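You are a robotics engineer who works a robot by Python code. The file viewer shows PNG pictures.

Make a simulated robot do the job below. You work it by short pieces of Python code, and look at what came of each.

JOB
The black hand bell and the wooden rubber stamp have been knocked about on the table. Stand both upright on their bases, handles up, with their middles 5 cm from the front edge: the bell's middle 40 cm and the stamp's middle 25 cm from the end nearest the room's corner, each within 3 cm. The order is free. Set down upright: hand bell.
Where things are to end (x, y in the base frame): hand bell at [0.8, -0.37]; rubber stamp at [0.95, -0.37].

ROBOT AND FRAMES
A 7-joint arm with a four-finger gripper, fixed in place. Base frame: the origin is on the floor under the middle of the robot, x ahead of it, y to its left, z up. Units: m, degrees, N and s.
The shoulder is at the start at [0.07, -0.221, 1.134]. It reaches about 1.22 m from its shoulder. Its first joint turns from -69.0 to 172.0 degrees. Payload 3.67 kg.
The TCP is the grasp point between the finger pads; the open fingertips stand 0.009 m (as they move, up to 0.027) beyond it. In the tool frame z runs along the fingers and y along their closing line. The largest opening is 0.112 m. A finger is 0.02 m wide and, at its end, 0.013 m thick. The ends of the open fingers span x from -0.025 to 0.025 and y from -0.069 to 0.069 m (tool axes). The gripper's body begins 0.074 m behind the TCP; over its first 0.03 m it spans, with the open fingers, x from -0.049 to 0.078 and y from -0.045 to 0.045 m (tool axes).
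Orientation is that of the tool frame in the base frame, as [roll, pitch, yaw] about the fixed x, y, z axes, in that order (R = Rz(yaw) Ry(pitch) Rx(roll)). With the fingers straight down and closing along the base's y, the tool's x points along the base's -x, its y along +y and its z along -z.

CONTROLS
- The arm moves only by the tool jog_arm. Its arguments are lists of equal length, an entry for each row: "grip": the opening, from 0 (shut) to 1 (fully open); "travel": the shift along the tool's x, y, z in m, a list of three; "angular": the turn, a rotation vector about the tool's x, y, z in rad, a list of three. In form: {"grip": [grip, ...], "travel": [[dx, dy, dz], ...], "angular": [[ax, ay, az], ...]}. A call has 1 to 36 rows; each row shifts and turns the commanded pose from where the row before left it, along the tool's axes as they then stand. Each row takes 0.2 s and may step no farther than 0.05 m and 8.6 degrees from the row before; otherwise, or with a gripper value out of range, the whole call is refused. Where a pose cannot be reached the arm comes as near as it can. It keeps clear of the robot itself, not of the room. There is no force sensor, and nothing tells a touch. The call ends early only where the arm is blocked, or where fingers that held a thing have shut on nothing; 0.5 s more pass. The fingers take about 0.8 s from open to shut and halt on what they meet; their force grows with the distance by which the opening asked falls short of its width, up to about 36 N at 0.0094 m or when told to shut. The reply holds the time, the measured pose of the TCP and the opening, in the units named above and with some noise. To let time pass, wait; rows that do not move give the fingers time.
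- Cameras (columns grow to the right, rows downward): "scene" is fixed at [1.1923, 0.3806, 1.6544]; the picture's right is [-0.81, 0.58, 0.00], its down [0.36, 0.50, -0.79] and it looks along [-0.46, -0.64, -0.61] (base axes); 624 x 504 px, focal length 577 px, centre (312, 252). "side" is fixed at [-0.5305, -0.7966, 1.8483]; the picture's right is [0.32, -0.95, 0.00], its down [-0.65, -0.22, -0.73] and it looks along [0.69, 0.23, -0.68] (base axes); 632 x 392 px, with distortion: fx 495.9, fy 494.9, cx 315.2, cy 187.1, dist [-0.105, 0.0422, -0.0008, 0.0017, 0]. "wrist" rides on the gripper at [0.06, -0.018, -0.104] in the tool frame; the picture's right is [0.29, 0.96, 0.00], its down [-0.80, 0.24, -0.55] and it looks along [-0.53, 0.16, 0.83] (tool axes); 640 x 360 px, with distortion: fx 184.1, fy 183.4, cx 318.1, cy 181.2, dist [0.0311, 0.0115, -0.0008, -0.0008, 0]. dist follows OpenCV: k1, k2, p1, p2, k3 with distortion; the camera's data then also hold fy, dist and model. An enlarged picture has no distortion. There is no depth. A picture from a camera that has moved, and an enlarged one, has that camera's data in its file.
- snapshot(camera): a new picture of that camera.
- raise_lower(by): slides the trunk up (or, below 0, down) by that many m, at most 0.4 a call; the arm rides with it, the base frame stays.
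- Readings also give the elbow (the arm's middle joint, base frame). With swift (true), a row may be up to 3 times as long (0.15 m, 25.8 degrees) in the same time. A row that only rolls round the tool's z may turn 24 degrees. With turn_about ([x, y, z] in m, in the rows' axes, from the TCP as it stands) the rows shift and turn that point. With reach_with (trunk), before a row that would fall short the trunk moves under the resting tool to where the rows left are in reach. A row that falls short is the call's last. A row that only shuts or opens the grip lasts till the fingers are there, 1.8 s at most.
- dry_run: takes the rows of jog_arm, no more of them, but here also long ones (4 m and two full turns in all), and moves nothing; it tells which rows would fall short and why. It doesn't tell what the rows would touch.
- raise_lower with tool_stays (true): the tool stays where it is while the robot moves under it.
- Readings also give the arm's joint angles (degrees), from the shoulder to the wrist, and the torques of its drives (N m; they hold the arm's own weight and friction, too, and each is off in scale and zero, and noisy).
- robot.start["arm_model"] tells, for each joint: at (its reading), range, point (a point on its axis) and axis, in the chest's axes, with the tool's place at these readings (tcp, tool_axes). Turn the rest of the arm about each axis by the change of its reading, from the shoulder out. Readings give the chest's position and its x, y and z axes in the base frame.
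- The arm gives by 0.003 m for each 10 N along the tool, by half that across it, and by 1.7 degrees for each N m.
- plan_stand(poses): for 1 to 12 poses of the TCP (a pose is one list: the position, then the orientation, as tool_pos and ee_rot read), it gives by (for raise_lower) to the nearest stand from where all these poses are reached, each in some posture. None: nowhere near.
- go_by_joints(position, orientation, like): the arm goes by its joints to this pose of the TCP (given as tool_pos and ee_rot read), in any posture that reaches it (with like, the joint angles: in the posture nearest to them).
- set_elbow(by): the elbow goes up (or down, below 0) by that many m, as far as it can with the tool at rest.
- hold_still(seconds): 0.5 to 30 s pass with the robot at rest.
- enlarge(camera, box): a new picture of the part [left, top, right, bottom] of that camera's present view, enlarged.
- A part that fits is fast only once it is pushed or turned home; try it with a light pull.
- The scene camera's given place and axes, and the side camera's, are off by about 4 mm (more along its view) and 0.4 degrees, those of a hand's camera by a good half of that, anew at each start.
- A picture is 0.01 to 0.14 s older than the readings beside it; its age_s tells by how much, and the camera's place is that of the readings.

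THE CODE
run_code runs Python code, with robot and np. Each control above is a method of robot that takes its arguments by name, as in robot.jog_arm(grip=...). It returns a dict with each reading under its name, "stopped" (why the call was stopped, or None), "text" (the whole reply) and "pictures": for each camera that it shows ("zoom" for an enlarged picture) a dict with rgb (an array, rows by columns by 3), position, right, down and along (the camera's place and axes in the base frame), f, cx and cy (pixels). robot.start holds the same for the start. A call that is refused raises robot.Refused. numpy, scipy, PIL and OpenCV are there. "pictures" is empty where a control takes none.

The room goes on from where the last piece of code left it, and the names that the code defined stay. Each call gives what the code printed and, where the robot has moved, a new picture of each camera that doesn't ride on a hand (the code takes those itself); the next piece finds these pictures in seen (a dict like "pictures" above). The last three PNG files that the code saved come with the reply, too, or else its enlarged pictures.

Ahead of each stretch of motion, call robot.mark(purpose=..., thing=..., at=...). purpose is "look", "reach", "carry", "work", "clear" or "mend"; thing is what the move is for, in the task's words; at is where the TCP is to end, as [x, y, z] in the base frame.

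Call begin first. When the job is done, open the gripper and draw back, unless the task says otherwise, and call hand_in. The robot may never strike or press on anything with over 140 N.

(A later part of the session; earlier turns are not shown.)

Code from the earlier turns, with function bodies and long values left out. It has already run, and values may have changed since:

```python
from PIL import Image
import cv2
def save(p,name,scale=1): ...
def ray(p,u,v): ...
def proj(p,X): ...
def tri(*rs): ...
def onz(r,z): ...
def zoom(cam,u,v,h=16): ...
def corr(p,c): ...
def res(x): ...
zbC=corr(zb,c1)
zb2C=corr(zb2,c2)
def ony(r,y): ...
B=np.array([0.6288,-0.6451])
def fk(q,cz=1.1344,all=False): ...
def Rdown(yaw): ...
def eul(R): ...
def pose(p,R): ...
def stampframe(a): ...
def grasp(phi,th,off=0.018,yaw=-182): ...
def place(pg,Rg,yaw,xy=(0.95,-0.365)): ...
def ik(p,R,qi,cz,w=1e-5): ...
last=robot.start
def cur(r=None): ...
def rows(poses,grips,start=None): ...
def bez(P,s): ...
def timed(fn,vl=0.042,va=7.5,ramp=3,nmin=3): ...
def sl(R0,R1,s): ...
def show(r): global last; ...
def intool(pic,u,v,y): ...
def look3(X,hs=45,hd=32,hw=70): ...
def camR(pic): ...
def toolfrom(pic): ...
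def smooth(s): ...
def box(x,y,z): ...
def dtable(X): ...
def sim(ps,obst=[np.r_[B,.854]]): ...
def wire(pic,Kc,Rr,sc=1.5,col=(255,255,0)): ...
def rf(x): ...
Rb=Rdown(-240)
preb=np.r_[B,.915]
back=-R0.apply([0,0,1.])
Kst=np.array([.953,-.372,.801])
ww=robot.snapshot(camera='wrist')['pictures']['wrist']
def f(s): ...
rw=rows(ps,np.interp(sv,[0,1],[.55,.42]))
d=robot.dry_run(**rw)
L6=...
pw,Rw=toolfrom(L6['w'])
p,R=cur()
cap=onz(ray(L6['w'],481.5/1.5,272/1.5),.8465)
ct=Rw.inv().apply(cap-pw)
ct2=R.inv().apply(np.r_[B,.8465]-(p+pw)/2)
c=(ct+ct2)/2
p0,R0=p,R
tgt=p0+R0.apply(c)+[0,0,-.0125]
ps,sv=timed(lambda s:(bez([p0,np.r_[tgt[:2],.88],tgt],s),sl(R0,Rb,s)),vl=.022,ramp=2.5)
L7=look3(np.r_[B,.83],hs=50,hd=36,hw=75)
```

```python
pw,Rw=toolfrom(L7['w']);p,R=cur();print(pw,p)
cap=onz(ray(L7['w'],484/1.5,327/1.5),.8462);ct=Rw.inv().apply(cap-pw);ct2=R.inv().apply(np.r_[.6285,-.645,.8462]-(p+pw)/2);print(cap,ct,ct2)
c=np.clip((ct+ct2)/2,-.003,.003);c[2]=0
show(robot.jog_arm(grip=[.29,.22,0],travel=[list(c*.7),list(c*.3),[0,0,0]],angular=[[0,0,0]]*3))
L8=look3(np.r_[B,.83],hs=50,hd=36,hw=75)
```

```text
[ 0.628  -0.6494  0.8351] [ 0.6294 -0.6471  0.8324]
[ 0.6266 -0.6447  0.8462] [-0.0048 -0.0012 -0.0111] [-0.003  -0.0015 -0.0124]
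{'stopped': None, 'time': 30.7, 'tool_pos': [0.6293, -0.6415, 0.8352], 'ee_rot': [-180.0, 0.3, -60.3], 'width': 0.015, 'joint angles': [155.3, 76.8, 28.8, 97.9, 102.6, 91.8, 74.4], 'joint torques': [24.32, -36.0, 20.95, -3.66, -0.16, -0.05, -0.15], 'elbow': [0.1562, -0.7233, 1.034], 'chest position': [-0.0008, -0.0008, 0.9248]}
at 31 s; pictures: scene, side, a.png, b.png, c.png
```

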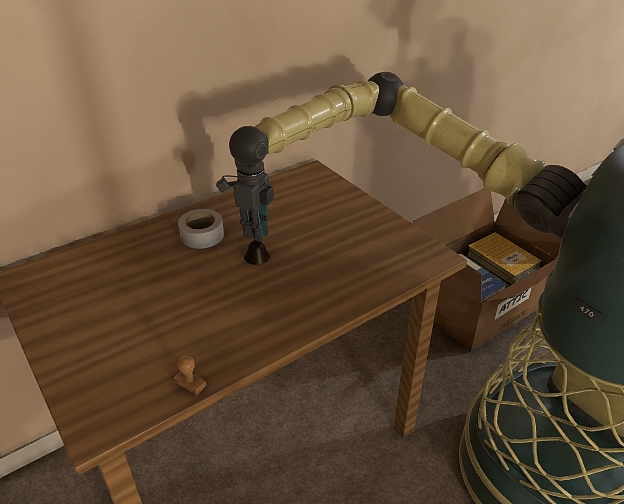

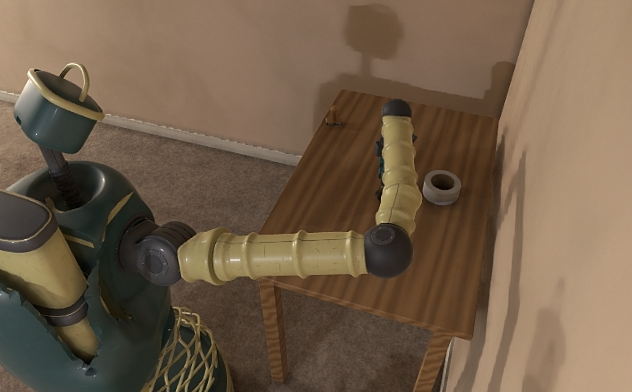

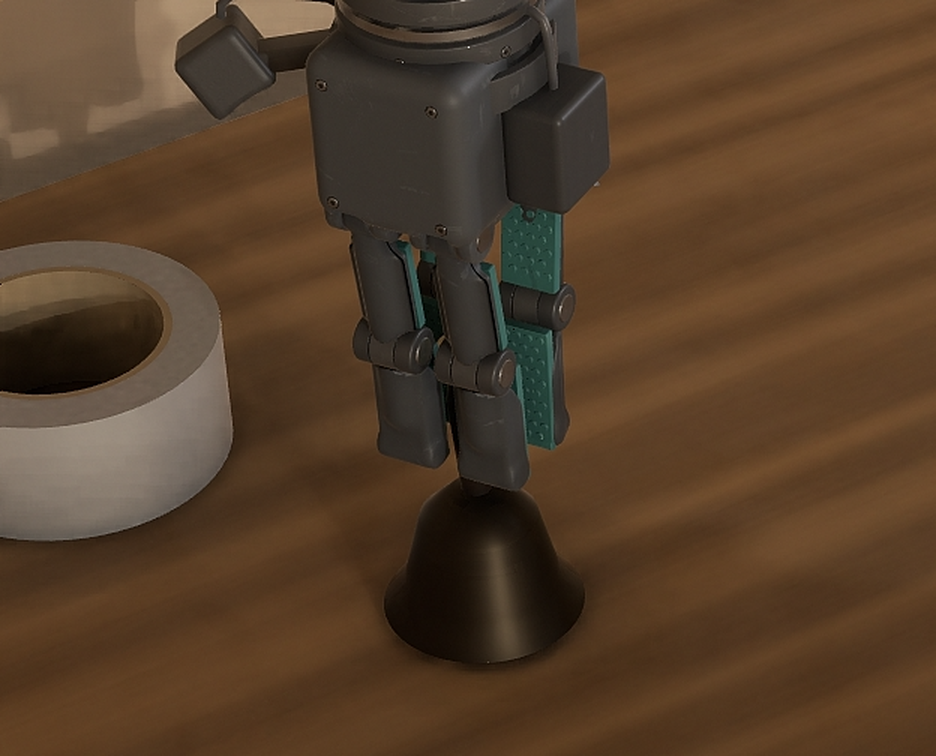

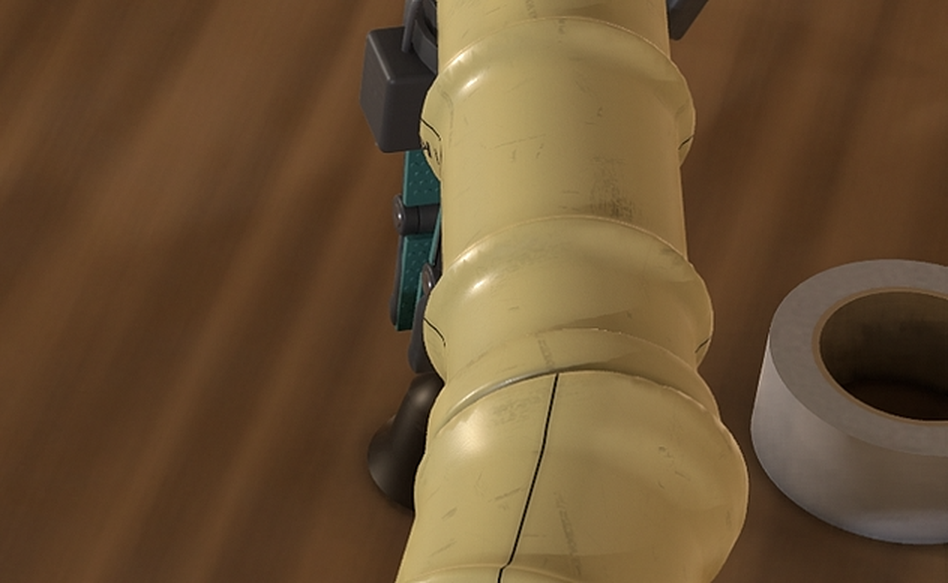

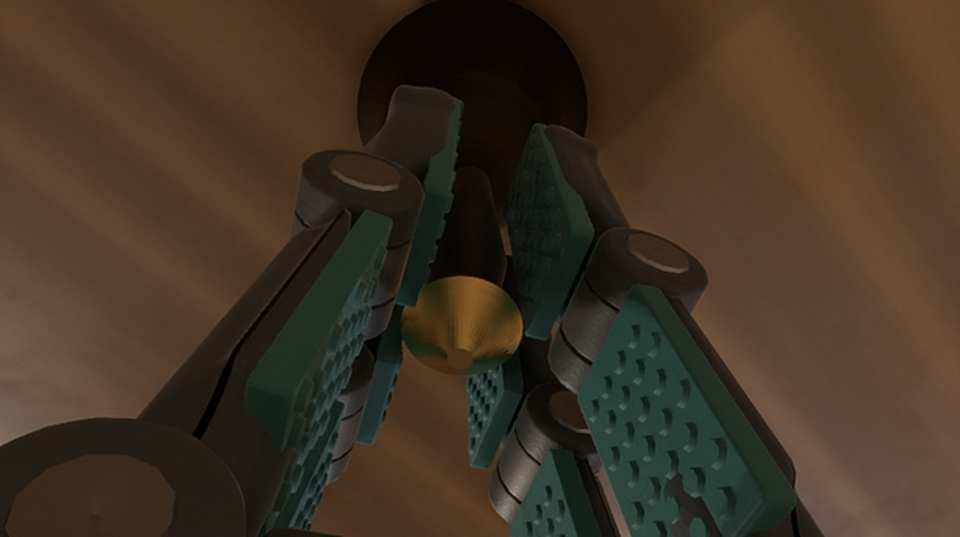

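```python
p0,R0=cur();pB=(p0+toolfrom(L8['w'])[0])/2;print(pB)
goal=pB+np.r_[np.array([.8,-.37])-[.6285,-.644],0]
hov=goal+[0,0,.012]
ps,sv=timed(lambda s:(bez([pB,pB+[0,0,.10],hov+[0,0,.085],hov],s),R0),vl=.03,ramp=4)
rw=rows(ps,0,(pB,R0));d=robot.dry_run(**rw);print(len(ps),d['text'])
robot.mark(purpose='carry',thing='hand bell',at=[float(v) for v in goal])
if 'every row' in d['text']:
    show(robot.jog_arm(**rw))
    L9=look3(np.r_[.8,-.37,.80],hs=55,hd=32,hw=75)
```

```text
[ 0.6291 -0.6421  0.8343]
17 every row is in reach
{'stopped': None, 'time': 35.0, 'tool_pos': [0.7995, -0.3705, 0.8447], 'ee_rot': [-179.9, 0.3, -60.3], 'width': 0.015, 'joint angles': [132.9, 44.4, 40.6, 90.2, 120.4, 75.6, 89.0], 'joint torques': [43.14, -15.02, 18.13, -8.84, -0.23, -0.04, -0.14], 'elbow': [0.3738, -0.5676, 1.171], 'chest position': [-0.0008, -0.0003, 0.9244]}
at 35 s; pictures: scene, side, a.png, b.png, c.png
```

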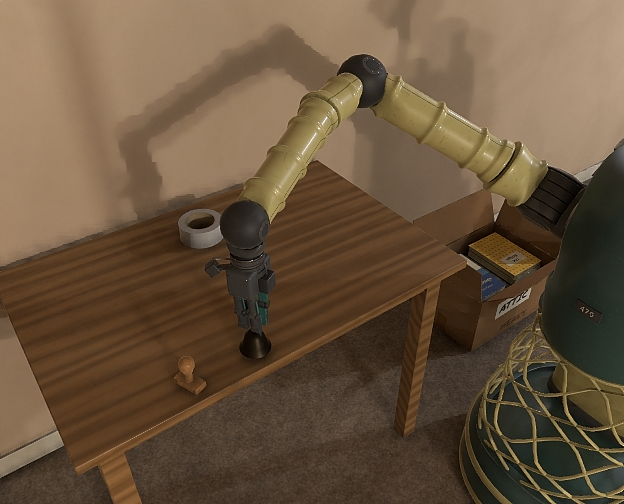

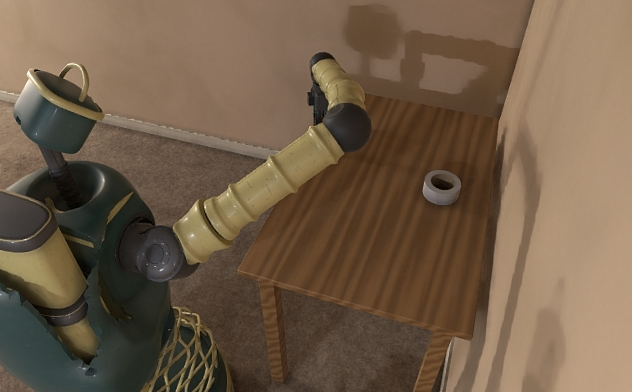

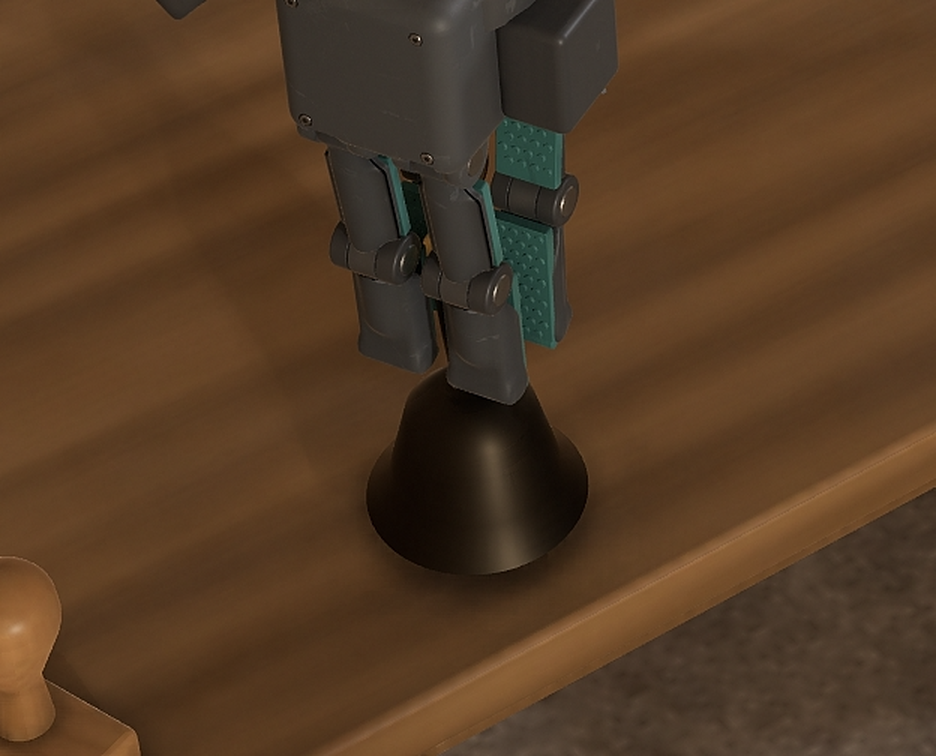

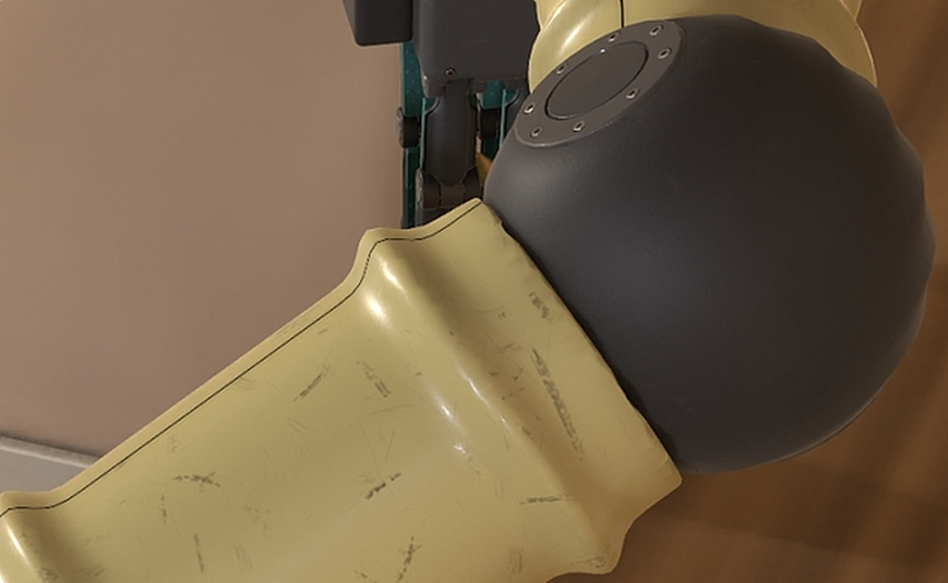

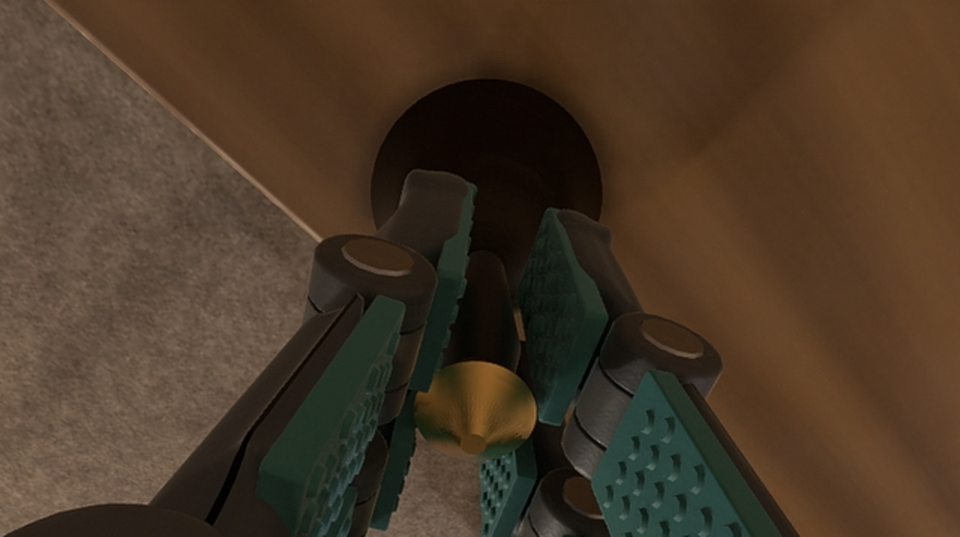

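```python
print(onz(ray(L9['s'],477/1.5,492/1.5),.752))
p0,R0=cur()
show(robot.jog_arm(**rows([(p0+[0,0,-.012*s],R0) for s in(.35,.65,.87,1)],0)))
s=robot.enlarge(camera='scene',box=[190,280,320,385])
```

```text
[ 0.8012 -0.371   0.752 ]
{'stopped': None, 'time': 36.0, 'tool_pos': [0.7995, -0.3688, 0.8344], 'ee_rot': [-180.0, 0.3, -60.3], 'width': 0.015, 'joint angles': [132.3, 44.4, 40.3, 90.5, 120.0, 74.8, 89.2], 'joint torques': [43.74, -13.8, 17.86, -9.44, -0.21, -0.01, -0.17], 'elbow': [0.3747, -0.5645, 1.1654], 'chest position': [0.0011, -0.0007, 0.9241]}
at 36 s; pictures: scene, side, 116_zoom.png
```

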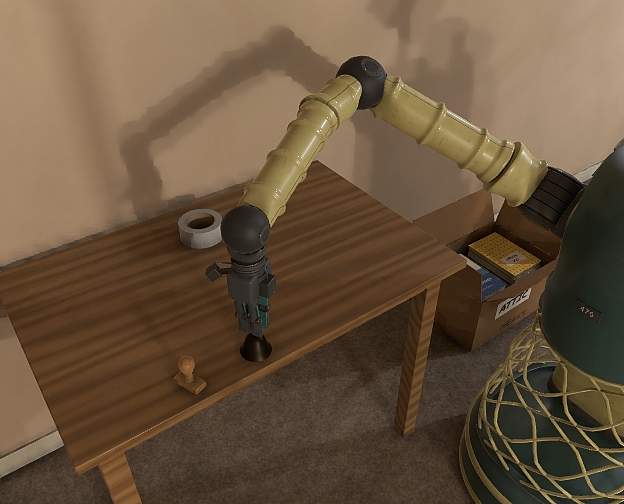

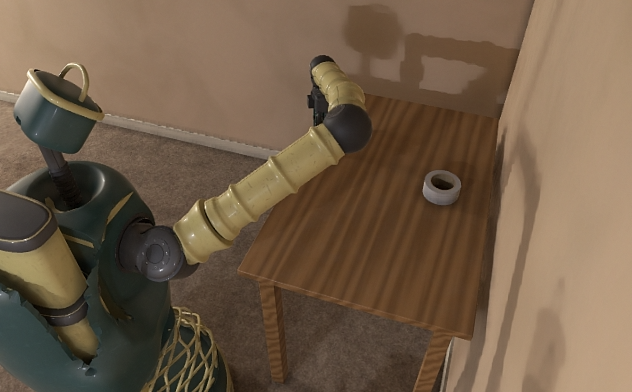

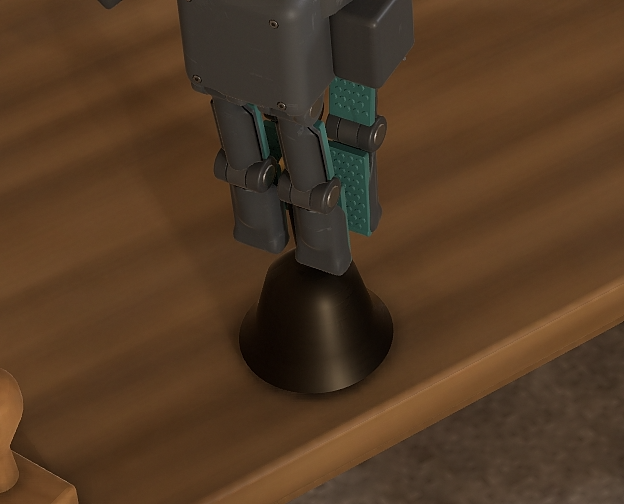

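```python
show(robot.jog_arm(grip=[0],travel=[[0,0,.0015]],angular=[[0,0,0]]))
s=robot.enlarge(camera='scene',box=[190,280,320,385])
```

```text
{'stopped': None, 'time': 36.4, 'tool_pos': [0.8, -0.3686, 0.8344], 'ee_rot': [-179.9, 0.3, -60.3], 'width': 0.015, 'joint angles': [132.2, 44.4, 40.4, 90.4, 120.1, 74.7, 89.2], 'joint torques': [39.71, -14.14, 16.61, -7.8, -0.28, -0.35, -0.15], 'elbow': [0.3742, -0.5704, 1.1664], 'chest position': [0.0007, -0.0006, 0.9242]}
at 36 s; pictures: scene, side, 119_zoom.png
```

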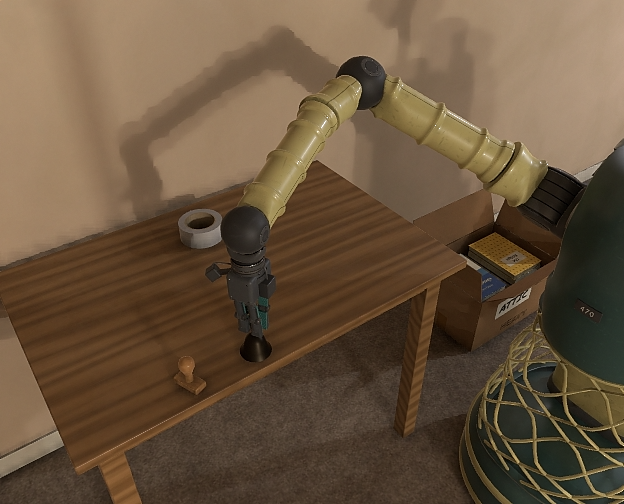

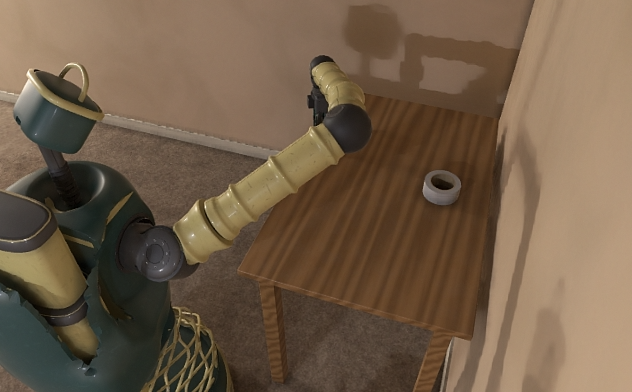

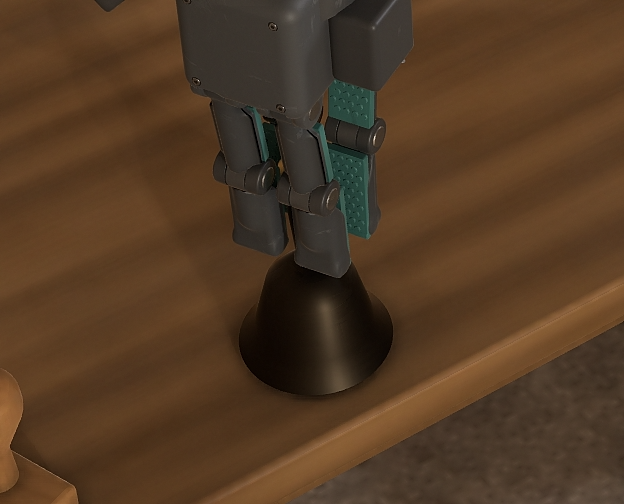

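```python
p0,R0=cur();end=p0+[-.07,.11,.18]
ps,sv=timed(lambda s:(bez([p0,p0+[0,0,.10],p0+[0,0,.16],end],s),R0),vl=.04,ramp=3)
rw=rows([(p0,R0)]*2+ps,np.r_[.19,.5,np.interp(sv,[0,.6],[.55,1])]);d=robot.dry_run(**rw);print(d['text'])
robot.mark(purpose='clear',thing='hand bell',at=[float(v) for v in end])
show(robot.jog_arm(**rw))
L10=look3(np.array([.875,-.37,.78]),hs=55,hd=32,hw=75)
for c,n in zip('sdw','abc'):
    pic=L10[c];im=cv2.resize(pic['rgb'],None,fx=1.5,fy=1.5,interpolation=cv2.INTER_CUBIC)
    for X in([.8,-.37,.8545],[.95,-.37,.801]):
        u,v=proj(pic,np.array(X))[0]*1.5;cv2.circle(im,(int(u),int(v)),2,(0,255,0),-1)
    Image.fromarray(im).save(n+'.png')
```

```text
every row is in reach
{'stopped': None, 'time': 40.1, 'tool_pos': [0.7306, -0.2576, 1.0115], 'ee_rot': [-179.9, 0.0, -60.3], 'width': 0.1122, 'joint angles': [144.7, 39.2, 46.2, 95.0, 128.9, 85.1, 98.2], 'joint torques': [36.88, -13.46, 16.36, -11.15, -0.13, 0.07, -0.2], 'elbow': [0.3321, -0.531, 1.2491], 'chest position': [0.0008, -0.0008, 0.924]}
at 40 s; pictures: scene, side, a.png, b.png, c.png
```

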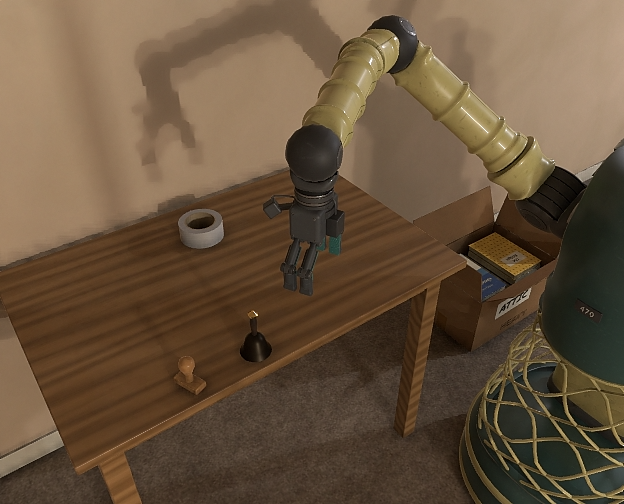

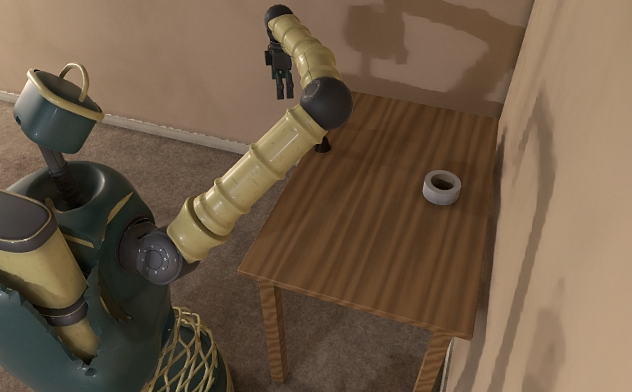

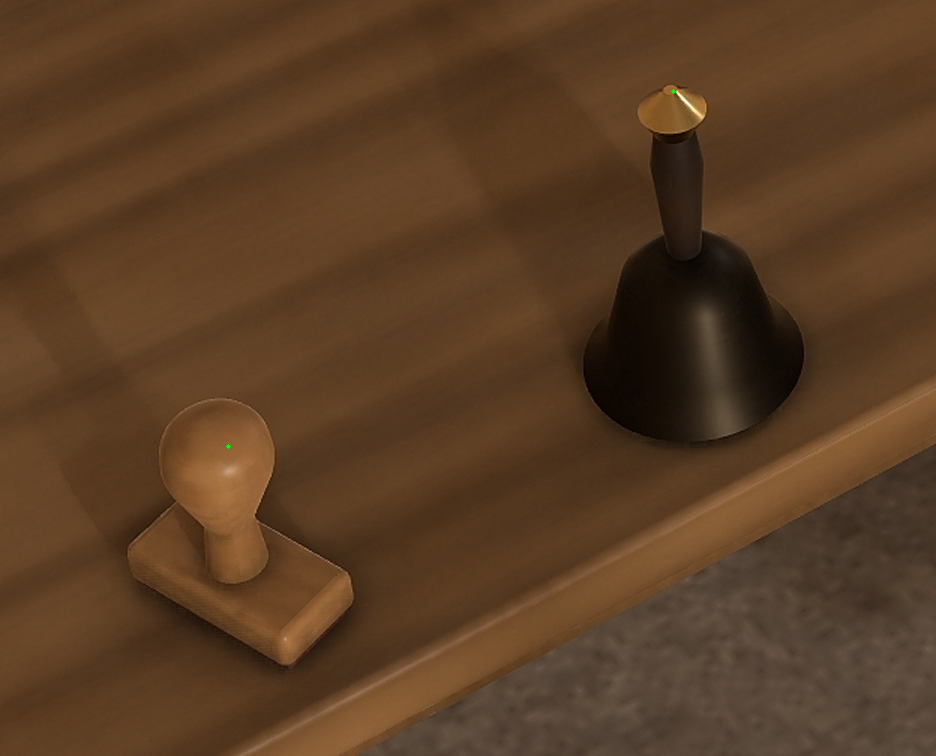

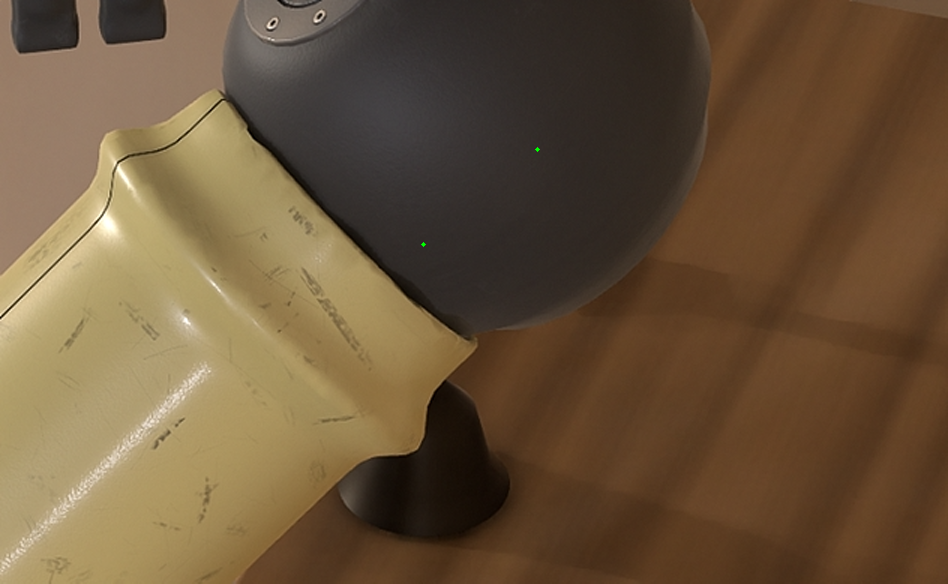

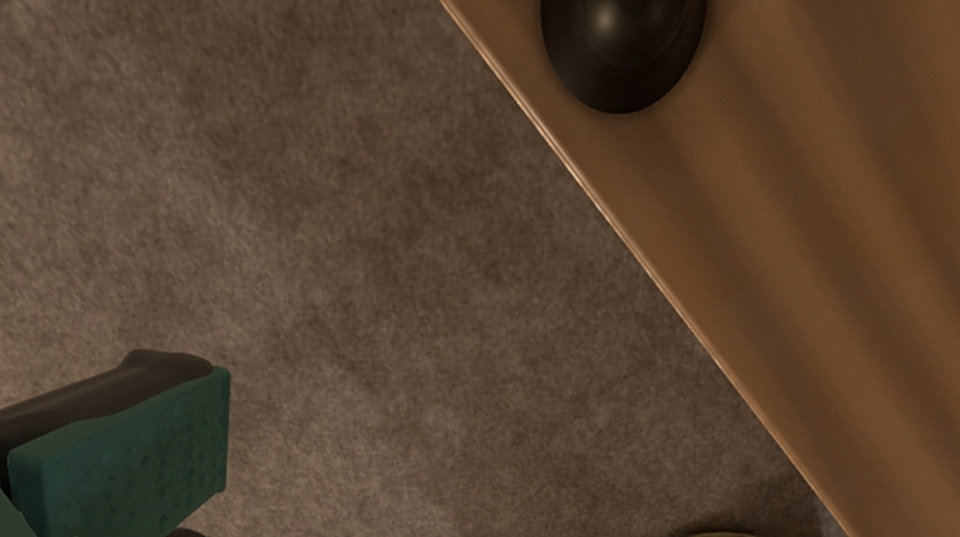

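Request:
hand_in()

```text
Handed in.
```

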